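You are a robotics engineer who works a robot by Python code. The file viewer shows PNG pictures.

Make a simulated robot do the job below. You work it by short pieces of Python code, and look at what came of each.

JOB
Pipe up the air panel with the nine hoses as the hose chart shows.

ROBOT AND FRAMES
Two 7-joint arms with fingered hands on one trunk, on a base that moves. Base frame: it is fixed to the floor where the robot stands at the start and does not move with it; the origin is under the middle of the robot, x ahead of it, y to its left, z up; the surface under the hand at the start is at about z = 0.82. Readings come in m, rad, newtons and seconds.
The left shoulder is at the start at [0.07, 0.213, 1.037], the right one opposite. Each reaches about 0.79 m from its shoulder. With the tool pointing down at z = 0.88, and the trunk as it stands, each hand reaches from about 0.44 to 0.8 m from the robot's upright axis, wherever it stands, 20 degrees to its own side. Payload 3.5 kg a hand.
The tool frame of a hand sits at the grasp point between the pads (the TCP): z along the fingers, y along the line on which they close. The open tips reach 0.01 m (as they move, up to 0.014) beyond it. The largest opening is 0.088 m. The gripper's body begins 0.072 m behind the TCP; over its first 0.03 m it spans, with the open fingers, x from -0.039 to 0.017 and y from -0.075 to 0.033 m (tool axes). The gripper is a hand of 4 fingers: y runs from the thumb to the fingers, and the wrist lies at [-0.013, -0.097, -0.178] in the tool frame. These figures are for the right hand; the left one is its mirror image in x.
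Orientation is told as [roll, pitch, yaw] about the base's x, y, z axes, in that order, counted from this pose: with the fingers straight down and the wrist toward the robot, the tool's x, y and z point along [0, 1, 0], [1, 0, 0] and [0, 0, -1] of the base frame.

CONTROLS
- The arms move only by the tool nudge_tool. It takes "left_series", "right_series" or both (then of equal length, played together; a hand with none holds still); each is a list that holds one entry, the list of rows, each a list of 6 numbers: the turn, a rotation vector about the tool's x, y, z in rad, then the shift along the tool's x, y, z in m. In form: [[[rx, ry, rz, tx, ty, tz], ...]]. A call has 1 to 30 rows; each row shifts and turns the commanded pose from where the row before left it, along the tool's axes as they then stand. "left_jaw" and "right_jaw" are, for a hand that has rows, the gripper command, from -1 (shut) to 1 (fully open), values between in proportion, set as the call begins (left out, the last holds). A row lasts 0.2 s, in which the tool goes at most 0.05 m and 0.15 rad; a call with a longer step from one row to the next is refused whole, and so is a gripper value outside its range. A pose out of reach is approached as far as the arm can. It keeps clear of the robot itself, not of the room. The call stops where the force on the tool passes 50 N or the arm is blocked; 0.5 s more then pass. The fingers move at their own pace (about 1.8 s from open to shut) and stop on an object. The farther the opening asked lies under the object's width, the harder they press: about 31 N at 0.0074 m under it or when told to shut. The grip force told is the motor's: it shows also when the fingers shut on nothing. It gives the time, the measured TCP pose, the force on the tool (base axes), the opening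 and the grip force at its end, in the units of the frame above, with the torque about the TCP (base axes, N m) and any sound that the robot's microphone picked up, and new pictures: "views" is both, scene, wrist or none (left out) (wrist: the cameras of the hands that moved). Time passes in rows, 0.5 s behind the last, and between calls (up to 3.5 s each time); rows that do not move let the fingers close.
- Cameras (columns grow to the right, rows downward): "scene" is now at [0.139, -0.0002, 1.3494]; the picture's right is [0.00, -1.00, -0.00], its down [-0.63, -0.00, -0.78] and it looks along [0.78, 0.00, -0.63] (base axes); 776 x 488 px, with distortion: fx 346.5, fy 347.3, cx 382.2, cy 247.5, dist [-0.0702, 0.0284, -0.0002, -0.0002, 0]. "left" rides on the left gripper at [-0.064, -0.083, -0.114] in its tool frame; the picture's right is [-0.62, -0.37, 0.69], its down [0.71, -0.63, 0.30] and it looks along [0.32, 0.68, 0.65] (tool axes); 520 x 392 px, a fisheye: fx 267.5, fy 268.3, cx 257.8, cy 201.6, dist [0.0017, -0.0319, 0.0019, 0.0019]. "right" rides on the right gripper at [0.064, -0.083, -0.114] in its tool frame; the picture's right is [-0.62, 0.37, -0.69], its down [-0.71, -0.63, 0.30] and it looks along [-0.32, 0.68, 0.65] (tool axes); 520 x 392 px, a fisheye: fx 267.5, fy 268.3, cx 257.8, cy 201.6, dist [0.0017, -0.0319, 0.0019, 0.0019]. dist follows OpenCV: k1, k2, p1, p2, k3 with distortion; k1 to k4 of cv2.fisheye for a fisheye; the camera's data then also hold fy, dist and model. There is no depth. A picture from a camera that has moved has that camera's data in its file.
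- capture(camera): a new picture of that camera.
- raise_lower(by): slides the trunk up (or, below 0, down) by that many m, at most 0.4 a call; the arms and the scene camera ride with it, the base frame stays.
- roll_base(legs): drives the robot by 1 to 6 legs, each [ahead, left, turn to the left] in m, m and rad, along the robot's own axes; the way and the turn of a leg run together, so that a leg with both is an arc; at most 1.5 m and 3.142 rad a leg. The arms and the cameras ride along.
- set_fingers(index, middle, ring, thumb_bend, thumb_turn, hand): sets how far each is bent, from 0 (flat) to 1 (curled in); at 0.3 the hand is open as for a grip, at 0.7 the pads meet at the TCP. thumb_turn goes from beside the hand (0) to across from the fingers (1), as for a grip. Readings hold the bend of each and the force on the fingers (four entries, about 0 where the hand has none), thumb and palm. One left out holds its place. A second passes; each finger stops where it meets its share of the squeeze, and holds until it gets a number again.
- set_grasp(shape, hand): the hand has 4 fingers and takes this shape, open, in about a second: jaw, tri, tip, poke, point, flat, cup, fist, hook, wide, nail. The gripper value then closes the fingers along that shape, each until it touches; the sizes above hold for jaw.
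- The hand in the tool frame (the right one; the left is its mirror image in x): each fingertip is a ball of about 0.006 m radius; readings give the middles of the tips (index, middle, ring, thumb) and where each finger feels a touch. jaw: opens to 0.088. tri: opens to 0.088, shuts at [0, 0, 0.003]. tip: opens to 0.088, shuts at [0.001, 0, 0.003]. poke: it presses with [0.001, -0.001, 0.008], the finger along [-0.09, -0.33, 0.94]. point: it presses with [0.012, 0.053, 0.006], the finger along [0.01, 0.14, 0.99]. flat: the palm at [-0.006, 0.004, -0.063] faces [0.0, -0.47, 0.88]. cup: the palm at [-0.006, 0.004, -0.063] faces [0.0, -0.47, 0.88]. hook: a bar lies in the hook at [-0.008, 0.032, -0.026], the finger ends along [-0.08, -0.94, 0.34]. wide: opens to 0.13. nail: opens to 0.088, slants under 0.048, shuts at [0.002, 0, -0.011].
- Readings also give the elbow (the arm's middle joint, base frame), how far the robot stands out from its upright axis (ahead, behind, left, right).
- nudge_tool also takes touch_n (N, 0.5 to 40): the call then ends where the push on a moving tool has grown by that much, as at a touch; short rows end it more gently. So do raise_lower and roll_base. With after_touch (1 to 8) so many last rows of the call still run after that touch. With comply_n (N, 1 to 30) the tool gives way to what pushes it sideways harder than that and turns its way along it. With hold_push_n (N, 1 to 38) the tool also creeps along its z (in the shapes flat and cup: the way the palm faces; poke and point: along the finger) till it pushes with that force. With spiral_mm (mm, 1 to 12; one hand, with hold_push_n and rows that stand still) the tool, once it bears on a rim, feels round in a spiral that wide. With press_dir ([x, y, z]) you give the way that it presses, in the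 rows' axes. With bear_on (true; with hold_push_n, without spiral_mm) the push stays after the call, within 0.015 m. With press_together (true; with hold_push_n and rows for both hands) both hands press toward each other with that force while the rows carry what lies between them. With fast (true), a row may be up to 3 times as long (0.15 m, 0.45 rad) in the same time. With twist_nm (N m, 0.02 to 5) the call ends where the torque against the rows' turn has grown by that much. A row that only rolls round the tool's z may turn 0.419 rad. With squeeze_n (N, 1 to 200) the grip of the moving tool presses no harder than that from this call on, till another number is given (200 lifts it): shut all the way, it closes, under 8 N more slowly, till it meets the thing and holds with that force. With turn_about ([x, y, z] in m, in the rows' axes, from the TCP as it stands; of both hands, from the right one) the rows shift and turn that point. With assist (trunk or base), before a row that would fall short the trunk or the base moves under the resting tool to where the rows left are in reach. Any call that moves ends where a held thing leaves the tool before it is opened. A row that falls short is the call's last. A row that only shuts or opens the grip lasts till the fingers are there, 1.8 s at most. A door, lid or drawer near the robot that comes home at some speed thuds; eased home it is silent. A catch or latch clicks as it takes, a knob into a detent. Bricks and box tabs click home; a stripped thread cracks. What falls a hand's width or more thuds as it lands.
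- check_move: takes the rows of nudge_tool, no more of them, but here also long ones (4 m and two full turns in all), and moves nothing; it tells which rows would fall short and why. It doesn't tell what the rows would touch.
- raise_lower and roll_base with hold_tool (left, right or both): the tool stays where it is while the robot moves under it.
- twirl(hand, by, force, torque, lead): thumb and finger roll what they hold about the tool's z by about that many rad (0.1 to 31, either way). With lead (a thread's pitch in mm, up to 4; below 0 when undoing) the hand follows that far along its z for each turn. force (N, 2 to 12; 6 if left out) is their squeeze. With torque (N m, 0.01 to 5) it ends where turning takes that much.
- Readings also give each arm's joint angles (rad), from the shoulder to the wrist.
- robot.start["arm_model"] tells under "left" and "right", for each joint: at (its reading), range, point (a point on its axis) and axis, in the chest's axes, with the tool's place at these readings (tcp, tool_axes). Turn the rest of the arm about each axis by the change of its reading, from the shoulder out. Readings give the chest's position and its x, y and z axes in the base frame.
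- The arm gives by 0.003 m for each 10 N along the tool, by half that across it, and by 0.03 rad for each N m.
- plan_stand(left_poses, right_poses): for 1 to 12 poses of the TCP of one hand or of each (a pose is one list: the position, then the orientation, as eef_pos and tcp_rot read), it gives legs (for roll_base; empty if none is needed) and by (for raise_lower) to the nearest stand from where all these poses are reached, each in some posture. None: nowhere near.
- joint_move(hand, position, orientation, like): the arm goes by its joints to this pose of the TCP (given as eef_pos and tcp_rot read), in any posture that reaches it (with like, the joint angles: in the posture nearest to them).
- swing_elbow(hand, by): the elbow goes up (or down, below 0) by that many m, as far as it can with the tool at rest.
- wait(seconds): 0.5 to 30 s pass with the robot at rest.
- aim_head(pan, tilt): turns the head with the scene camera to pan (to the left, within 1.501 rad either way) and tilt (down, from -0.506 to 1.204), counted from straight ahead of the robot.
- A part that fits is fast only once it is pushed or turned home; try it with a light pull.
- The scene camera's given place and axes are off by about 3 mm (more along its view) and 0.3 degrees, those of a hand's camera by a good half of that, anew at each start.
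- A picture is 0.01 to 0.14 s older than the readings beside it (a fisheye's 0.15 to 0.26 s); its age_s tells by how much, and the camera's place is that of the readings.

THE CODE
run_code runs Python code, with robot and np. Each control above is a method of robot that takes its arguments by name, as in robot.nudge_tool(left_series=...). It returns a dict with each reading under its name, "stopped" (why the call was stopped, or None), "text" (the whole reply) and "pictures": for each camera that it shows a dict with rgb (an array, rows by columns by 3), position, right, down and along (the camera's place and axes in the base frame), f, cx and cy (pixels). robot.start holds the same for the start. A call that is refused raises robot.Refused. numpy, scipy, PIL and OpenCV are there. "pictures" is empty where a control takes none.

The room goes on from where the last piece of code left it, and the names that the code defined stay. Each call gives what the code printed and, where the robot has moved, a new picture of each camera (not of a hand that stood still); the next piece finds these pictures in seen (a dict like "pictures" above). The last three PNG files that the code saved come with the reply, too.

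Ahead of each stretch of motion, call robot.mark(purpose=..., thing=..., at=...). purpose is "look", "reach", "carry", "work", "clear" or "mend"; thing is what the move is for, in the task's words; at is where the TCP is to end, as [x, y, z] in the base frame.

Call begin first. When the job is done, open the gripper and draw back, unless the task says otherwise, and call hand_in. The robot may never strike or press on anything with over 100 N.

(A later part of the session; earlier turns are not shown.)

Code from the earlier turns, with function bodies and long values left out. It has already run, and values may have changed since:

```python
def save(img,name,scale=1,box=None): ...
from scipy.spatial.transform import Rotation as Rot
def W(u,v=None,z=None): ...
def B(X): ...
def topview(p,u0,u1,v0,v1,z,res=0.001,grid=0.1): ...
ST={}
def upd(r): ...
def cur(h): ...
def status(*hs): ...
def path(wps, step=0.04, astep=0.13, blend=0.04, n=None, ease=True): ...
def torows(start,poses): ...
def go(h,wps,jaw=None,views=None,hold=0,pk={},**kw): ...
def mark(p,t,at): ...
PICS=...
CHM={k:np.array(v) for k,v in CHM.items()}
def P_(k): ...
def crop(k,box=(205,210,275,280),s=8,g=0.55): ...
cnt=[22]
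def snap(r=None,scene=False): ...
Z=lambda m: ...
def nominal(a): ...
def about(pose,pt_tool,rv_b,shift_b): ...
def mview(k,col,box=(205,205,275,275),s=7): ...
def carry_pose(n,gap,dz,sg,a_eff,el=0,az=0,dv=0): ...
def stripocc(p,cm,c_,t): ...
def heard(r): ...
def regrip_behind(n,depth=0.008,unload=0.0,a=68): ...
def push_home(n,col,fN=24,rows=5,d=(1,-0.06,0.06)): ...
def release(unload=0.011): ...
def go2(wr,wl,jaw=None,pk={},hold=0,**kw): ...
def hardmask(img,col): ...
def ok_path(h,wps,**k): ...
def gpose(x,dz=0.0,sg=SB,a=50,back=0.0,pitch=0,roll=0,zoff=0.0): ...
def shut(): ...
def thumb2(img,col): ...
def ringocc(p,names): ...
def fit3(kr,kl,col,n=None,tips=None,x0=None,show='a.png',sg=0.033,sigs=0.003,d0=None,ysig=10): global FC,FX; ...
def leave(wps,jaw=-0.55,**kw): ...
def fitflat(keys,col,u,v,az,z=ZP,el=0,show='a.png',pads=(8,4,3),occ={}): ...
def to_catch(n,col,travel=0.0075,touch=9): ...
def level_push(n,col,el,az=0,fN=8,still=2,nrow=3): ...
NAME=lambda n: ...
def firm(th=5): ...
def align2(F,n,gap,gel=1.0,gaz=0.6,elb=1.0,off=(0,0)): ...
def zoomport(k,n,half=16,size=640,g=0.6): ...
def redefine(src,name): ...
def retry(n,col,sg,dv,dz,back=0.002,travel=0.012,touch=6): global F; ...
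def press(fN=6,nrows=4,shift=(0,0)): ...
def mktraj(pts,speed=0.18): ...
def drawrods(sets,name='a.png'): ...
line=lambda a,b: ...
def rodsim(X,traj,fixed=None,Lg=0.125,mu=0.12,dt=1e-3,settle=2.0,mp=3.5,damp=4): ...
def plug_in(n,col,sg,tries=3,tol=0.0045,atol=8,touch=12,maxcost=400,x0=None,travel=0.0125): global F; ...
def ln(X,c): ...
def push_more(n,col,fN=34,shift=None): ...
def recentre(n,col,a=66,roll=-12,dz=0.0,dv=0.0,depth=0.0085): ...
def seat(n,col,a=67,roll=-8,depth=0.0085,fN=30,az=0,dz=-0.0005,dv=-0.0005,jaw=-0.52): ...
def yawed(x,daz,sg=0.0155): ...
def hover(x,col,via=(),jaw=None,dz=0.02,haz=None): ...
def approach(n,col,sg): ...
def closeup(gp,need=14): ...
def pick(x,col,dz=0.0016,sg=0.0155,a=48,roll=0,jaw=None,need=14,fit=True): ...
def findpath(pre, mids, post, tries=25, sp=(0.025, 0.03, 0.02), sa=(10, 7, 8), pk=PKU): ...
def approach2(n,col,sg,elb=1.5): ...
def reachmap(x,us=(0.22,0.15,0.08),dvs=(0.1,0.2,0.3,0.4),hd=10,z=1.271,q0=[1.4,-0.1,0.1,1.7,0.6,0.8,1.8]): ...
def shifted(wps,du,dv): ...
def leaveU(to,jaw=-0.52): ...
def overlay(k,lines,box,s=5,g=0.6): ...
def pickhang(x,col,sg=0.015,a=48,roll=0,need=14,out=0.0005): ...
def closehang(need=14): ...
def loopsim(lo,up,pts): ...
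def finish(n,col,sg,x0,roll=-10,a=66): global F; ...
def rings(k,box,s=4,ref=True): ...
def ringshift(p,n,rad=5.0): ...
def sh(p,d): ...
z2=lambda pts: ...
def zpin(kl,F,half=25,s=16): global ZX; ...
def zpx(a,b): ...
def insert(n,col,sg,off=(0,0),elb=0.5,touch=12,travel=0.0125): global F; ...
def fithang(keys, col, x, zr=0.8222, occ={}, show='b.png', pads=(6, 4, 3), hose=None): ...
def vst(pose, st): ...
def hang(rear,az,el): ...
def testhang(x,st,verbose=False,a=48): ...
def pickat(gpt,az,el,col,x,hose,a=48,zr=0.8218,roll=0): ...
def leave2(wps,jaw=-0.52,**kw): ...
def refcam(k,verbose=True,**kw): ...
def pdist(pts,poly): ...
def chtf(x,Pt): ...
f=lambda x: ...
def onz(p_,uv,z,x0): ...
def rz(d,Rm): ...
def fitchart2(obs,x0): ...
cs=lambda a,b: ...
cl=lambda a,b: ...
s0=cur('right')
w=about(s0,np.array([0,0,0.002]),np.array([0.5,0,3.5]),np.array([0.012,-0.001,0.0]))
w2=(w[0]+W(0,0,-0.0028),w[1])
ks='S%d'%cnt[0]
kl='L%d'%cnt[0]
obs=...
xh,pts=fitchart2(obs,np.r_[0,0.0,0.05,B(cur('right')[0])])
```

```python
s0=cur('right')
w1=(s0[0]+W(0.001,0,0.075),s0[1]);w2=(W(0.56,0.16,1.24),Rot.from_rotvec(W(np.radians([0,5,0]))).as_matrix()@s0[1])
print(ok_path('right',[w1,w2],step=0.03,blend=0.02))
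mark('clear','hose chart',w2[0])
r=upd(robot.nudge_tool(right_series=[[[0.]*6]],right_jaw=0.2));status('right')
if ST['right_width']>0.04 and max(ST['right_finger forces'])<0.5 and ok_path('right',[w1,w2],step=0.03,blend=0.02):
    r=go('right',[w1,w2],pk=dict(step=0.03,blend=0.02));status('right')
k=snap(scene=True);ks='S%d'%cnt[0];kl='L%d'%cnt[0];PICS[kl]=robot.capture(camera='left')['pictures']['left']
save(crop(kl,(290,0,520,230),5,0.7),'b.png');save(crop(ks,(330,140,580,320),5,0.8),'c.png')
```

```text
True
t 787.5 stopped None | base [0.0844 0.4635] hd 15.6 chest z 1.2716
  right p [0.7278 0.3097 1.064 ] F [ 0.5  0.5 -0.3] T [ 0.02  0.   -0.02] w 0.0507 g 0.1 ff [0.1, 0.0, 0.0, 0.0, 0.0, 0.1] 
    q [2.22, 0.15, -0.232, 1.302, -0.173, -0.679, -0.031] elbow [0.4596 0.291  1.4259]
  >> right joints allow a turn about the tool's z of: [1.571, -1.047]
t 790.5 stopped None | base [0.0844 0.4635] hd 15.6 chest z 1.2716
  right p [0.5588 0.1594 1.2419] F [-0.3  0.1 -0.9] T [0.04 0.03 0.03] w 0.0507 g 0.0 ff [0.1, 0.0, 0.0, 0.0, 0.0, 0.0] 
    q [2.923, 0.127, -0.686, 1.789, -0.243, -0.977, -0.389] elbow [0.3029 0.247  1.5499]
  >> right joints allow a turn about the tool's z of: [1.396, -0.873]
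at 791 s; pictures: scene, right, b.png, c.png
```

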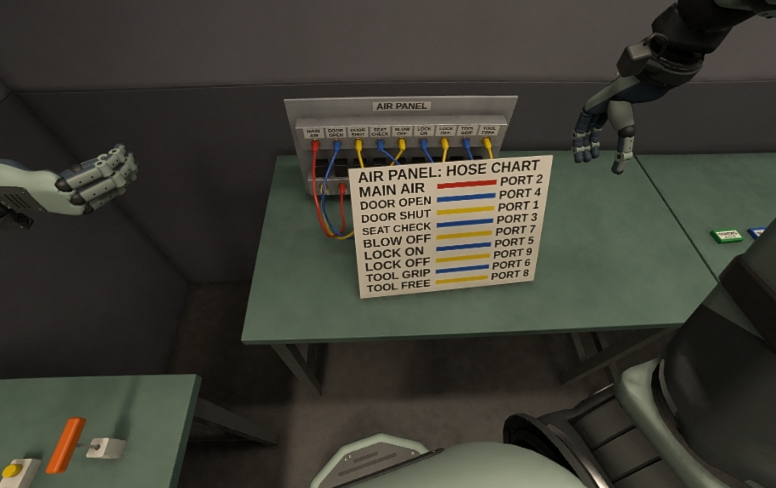

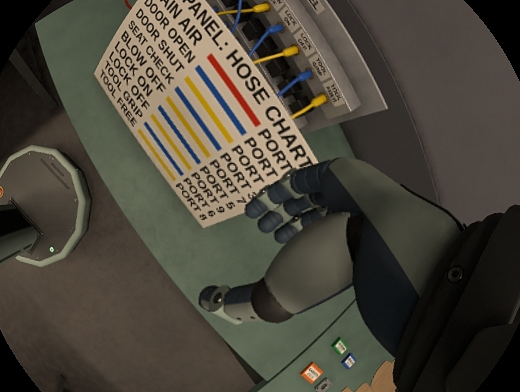

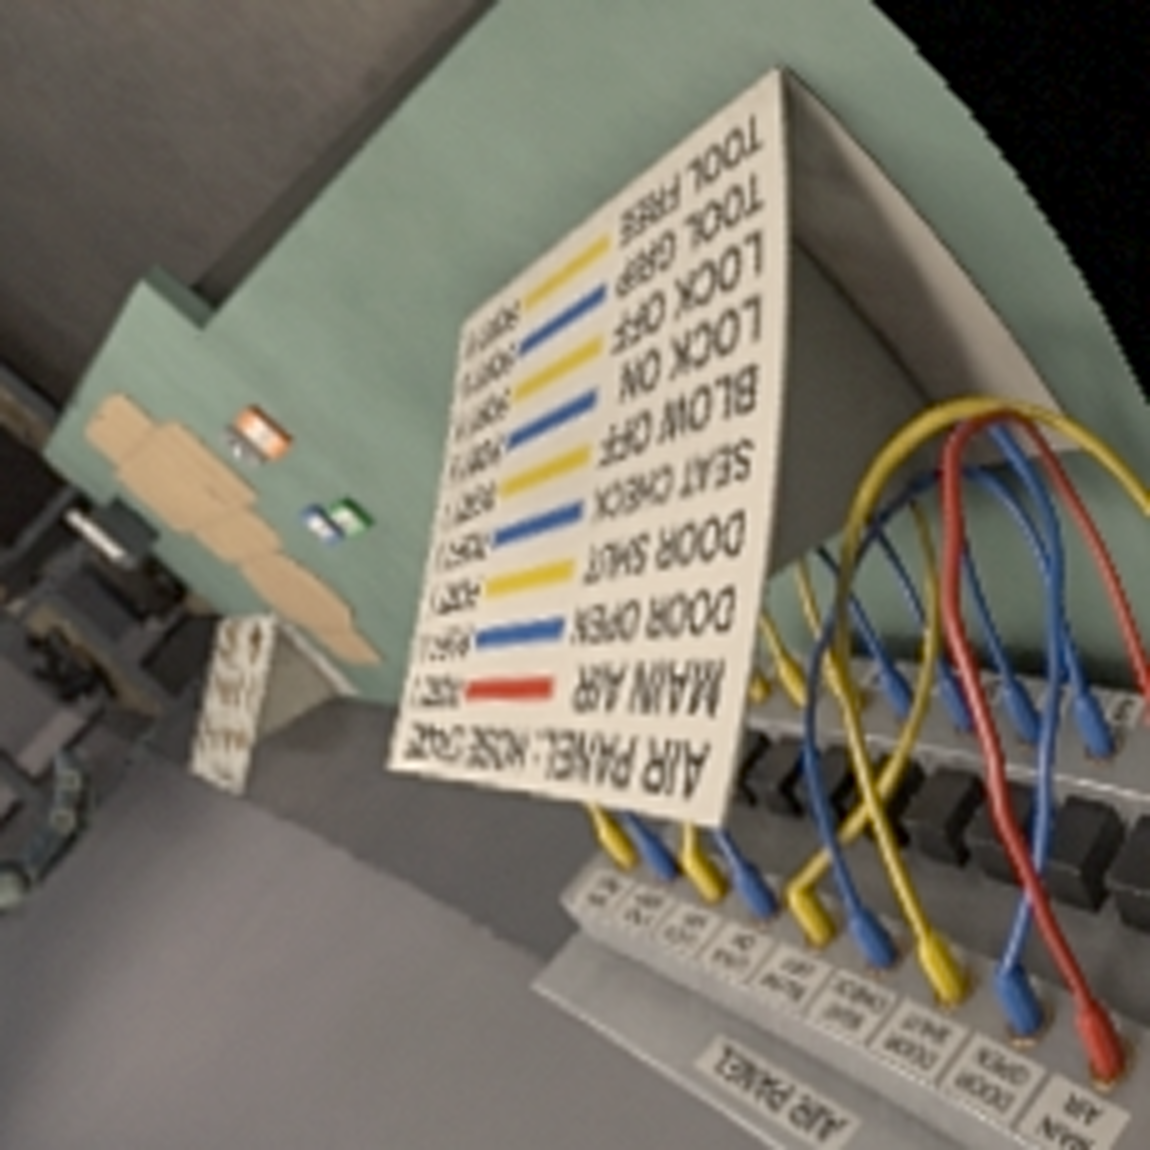

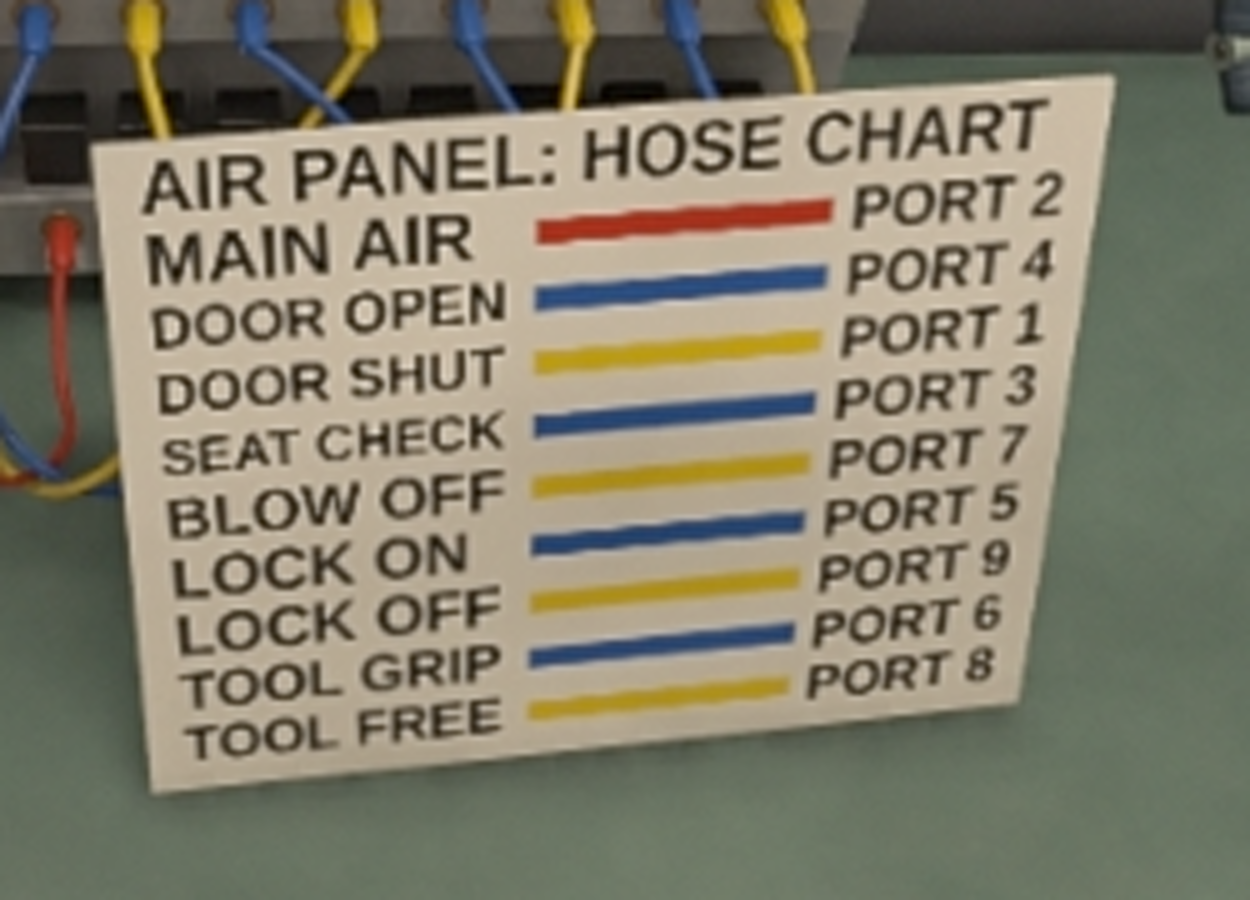

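```python
kl0,ks0=kl,ks
r=upd(robot.wait(seconds=6));print(r['text'][-300:])
k=snap(scene=True);ks='S%d'%cnt[0];kl='L%d'%cnt[0];PICS[kl]=robot.capture(camera='left')['pictures']['left']
save(np.hstack([crop(q,(400,115,520,225),6,0.6) for q in('L264',kl)]),'a.png')
save(np.hstack([crop(q,(295,120,560,305),3,0.8) for q in(ks0,ks)]),'b.png')
# bystanders on the right table: first picture against a late one, seen from above
A_=topview(P_('S9'),0.38,0.82,-0.80,-0.40,0.81);B_=topview(P_(k),0.38,0.82,-0.80,-0.40,0.81);C_=topview(P_('S260'),0.38,0.82,-0.80,-0.40,0.81)
save(np.hstack([A_,C_,B_]),'c.png')
```

```text
499]
trunk travel left (down, up): [-0.835, 0.005]
robot x, y, heading: [0.1643, 0.4415, 0.096]
stands out: [0.536, 0.265, 0.518, 0.481]
chest position: [0.1664, 0.4431, 1.2716]
chest axes: [[0.9958, 0.0918, -0.0027], [-0.0918, 0.9958, -0.0003], [0.0027, 0.0006, 1.0]]
head pan, tilt: [-0.302, 0.969]
at 797 s; pictures: scene, a.png, b.png, c.png
```

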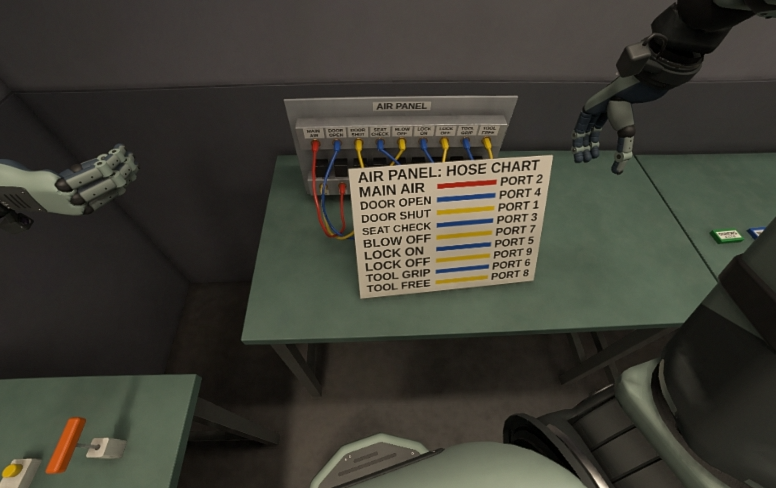

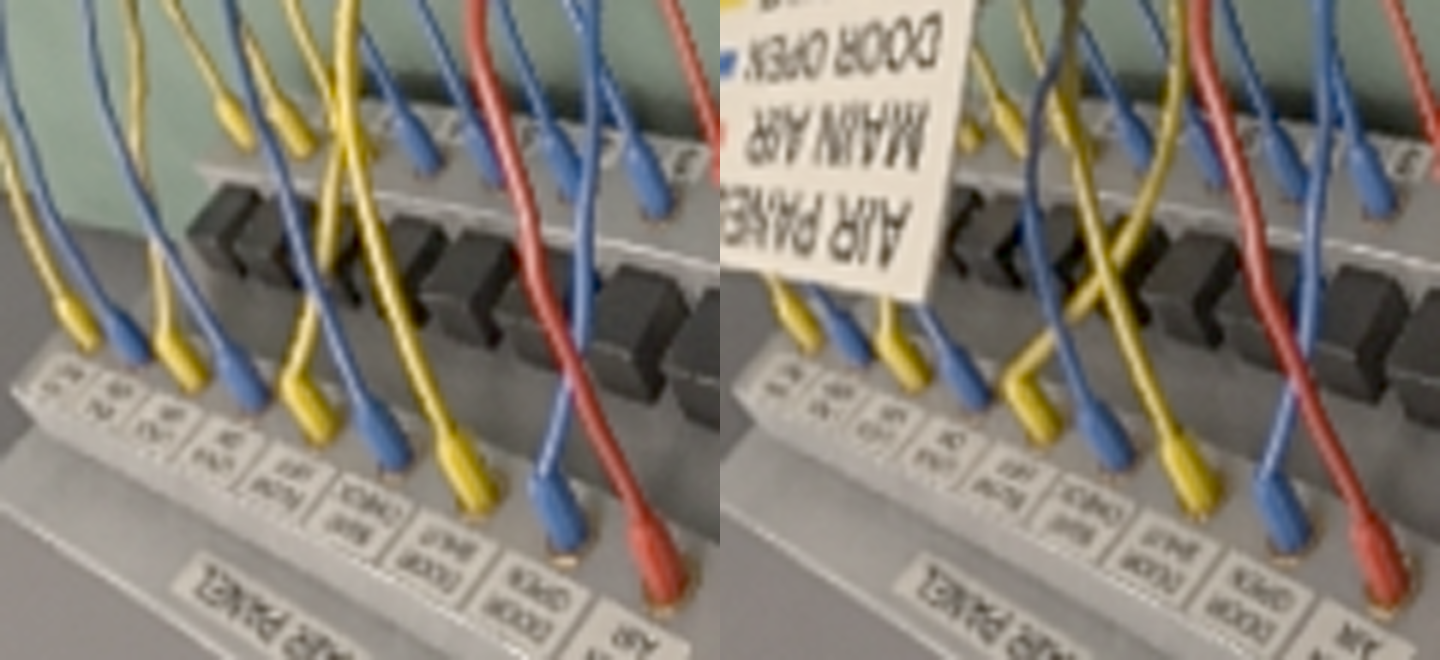

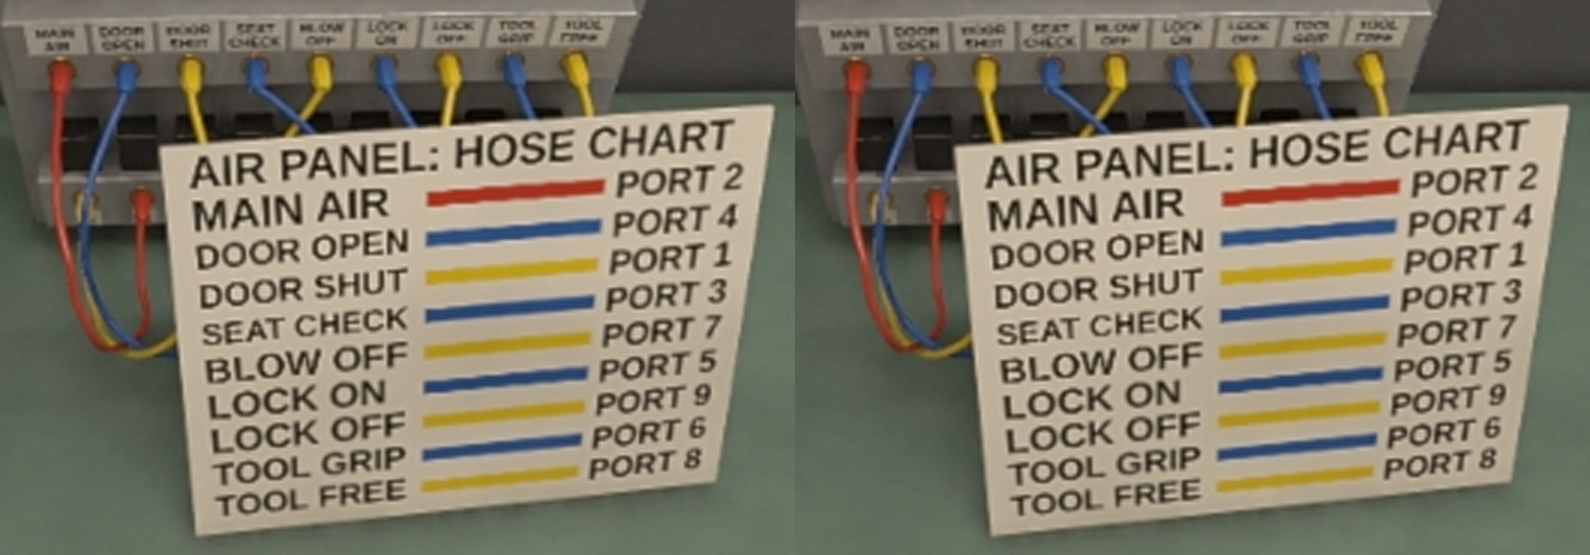

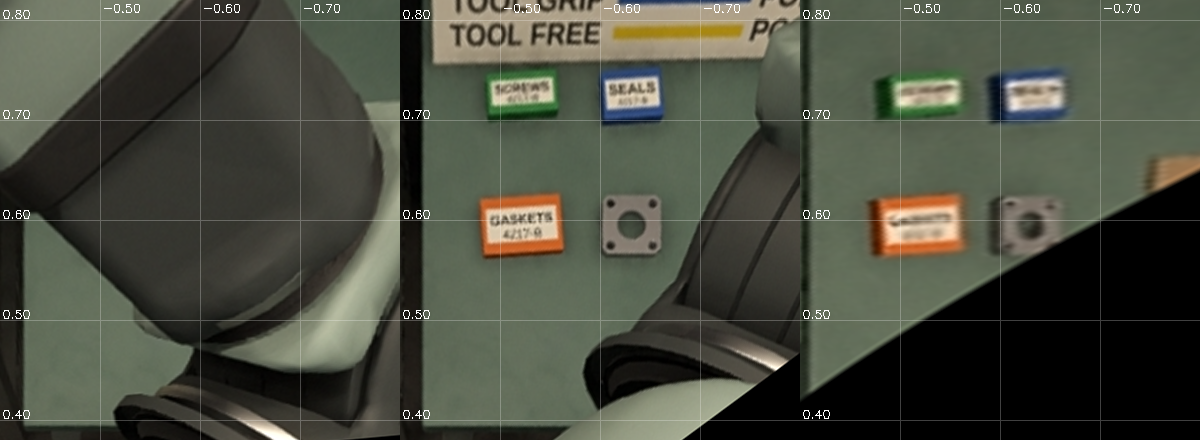

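```python
mark('clear','idle left hand',cur('left')[0])
r=upd(robot.nudge_tool(left_series=[[[0.]*6]],left_jaw=0.3));status('left');status('right')
A_=topview(P_('S1'),0.38,0.82,-1.0,-0.40,0.81);B_=topview(P_(k),0.38,0.82,-1.0,-0.40,0.81);C_=topview(P_('S260'),0.38,0.82,-1.0,-0.40,0.81)
save(np.hstack([A_,C_,B_]),'a.png')
save(np.hstack([topview(P_(q),0.45,0.80,0.0,0.62,0.824) for q in('S3',ks)]),'b.png')
```

```text
t 798.5 stopped None | base [0.0844 0.4635] hd 15.6 chest z 1.2716
  left p [0.5377 0.7654 1.2778] F [ 1.  -0.   0.4] T [-0.02  0.01  0.  ] w 0.058 g 0.1 ff [0.0, 0.1, 0.0, 0.0, 0.0, 0.0] 
    q [2.239, 0.946, 0.494, 1.548, -0.97, -0.998, -2.55] elbow [0.1873 0.9504 1.3636]
  >> left joints allow a turn about the tool's z of: [0.698, -2.967]
t 798.5 stopped None | base [0.0844 0.4635] hd 15.6 chest z 1.2716
  right p [0.5588 0.1595 1.2418] F [0.2 0.3 0. ] T [-0.02  0.05  0.  ] w 0.0507 g 0.0 ff [0.1, 0.0, 0.1, 0.0, 0.0, 0.0] 
    q [2.922, 0.127, -0.686, 1.789, -0.241, -0.976, -0.389] elbow [0.3029 0.247  1.5499]
  >> left joints allow a turn about the tool's z of: [0.698, -2.967]
at 799 s; pictures: scene, left, a.png, b.png
```

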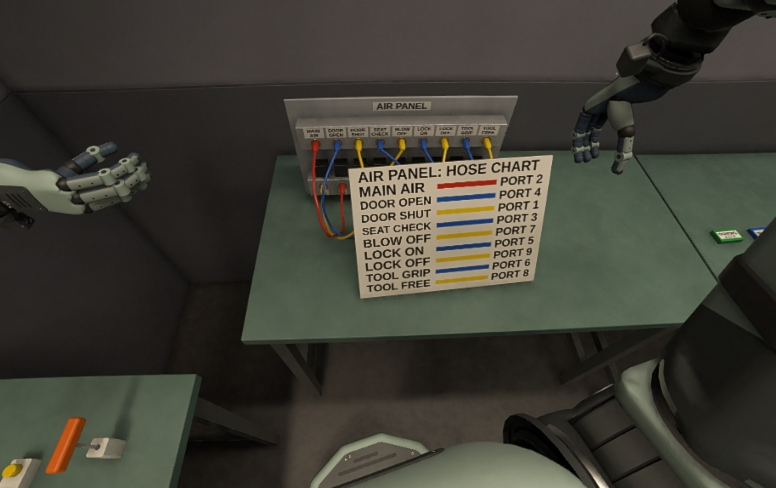

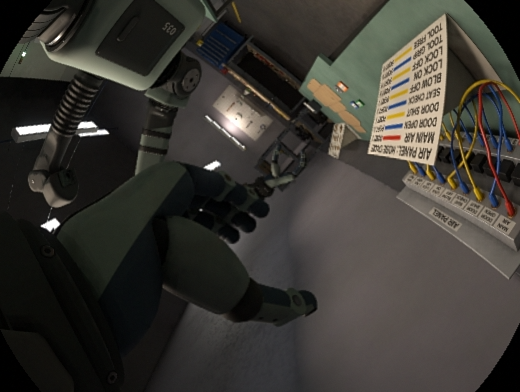

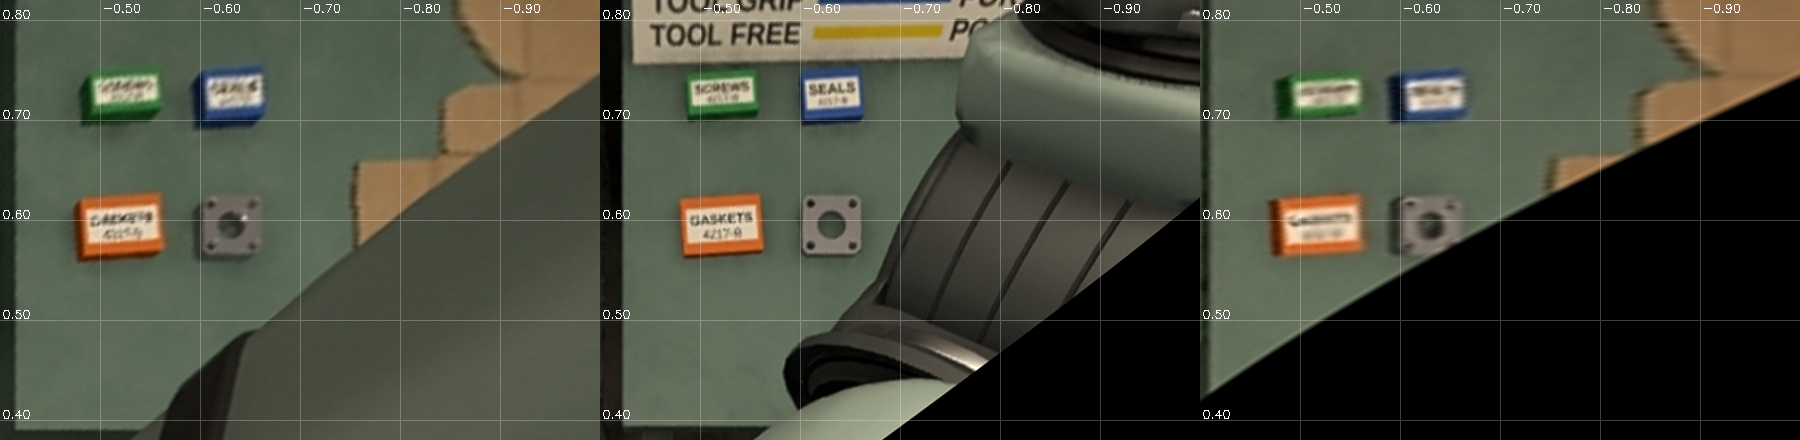

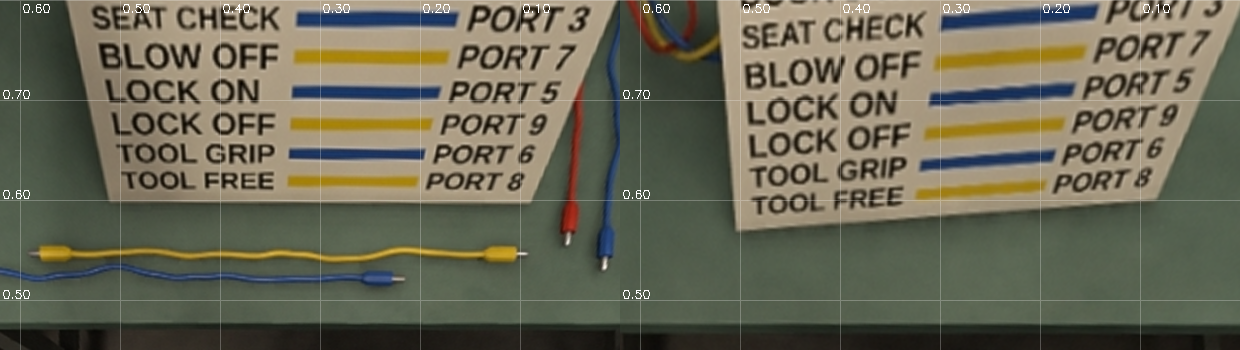

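Request:
hand_in()

```text
Handed in.
```

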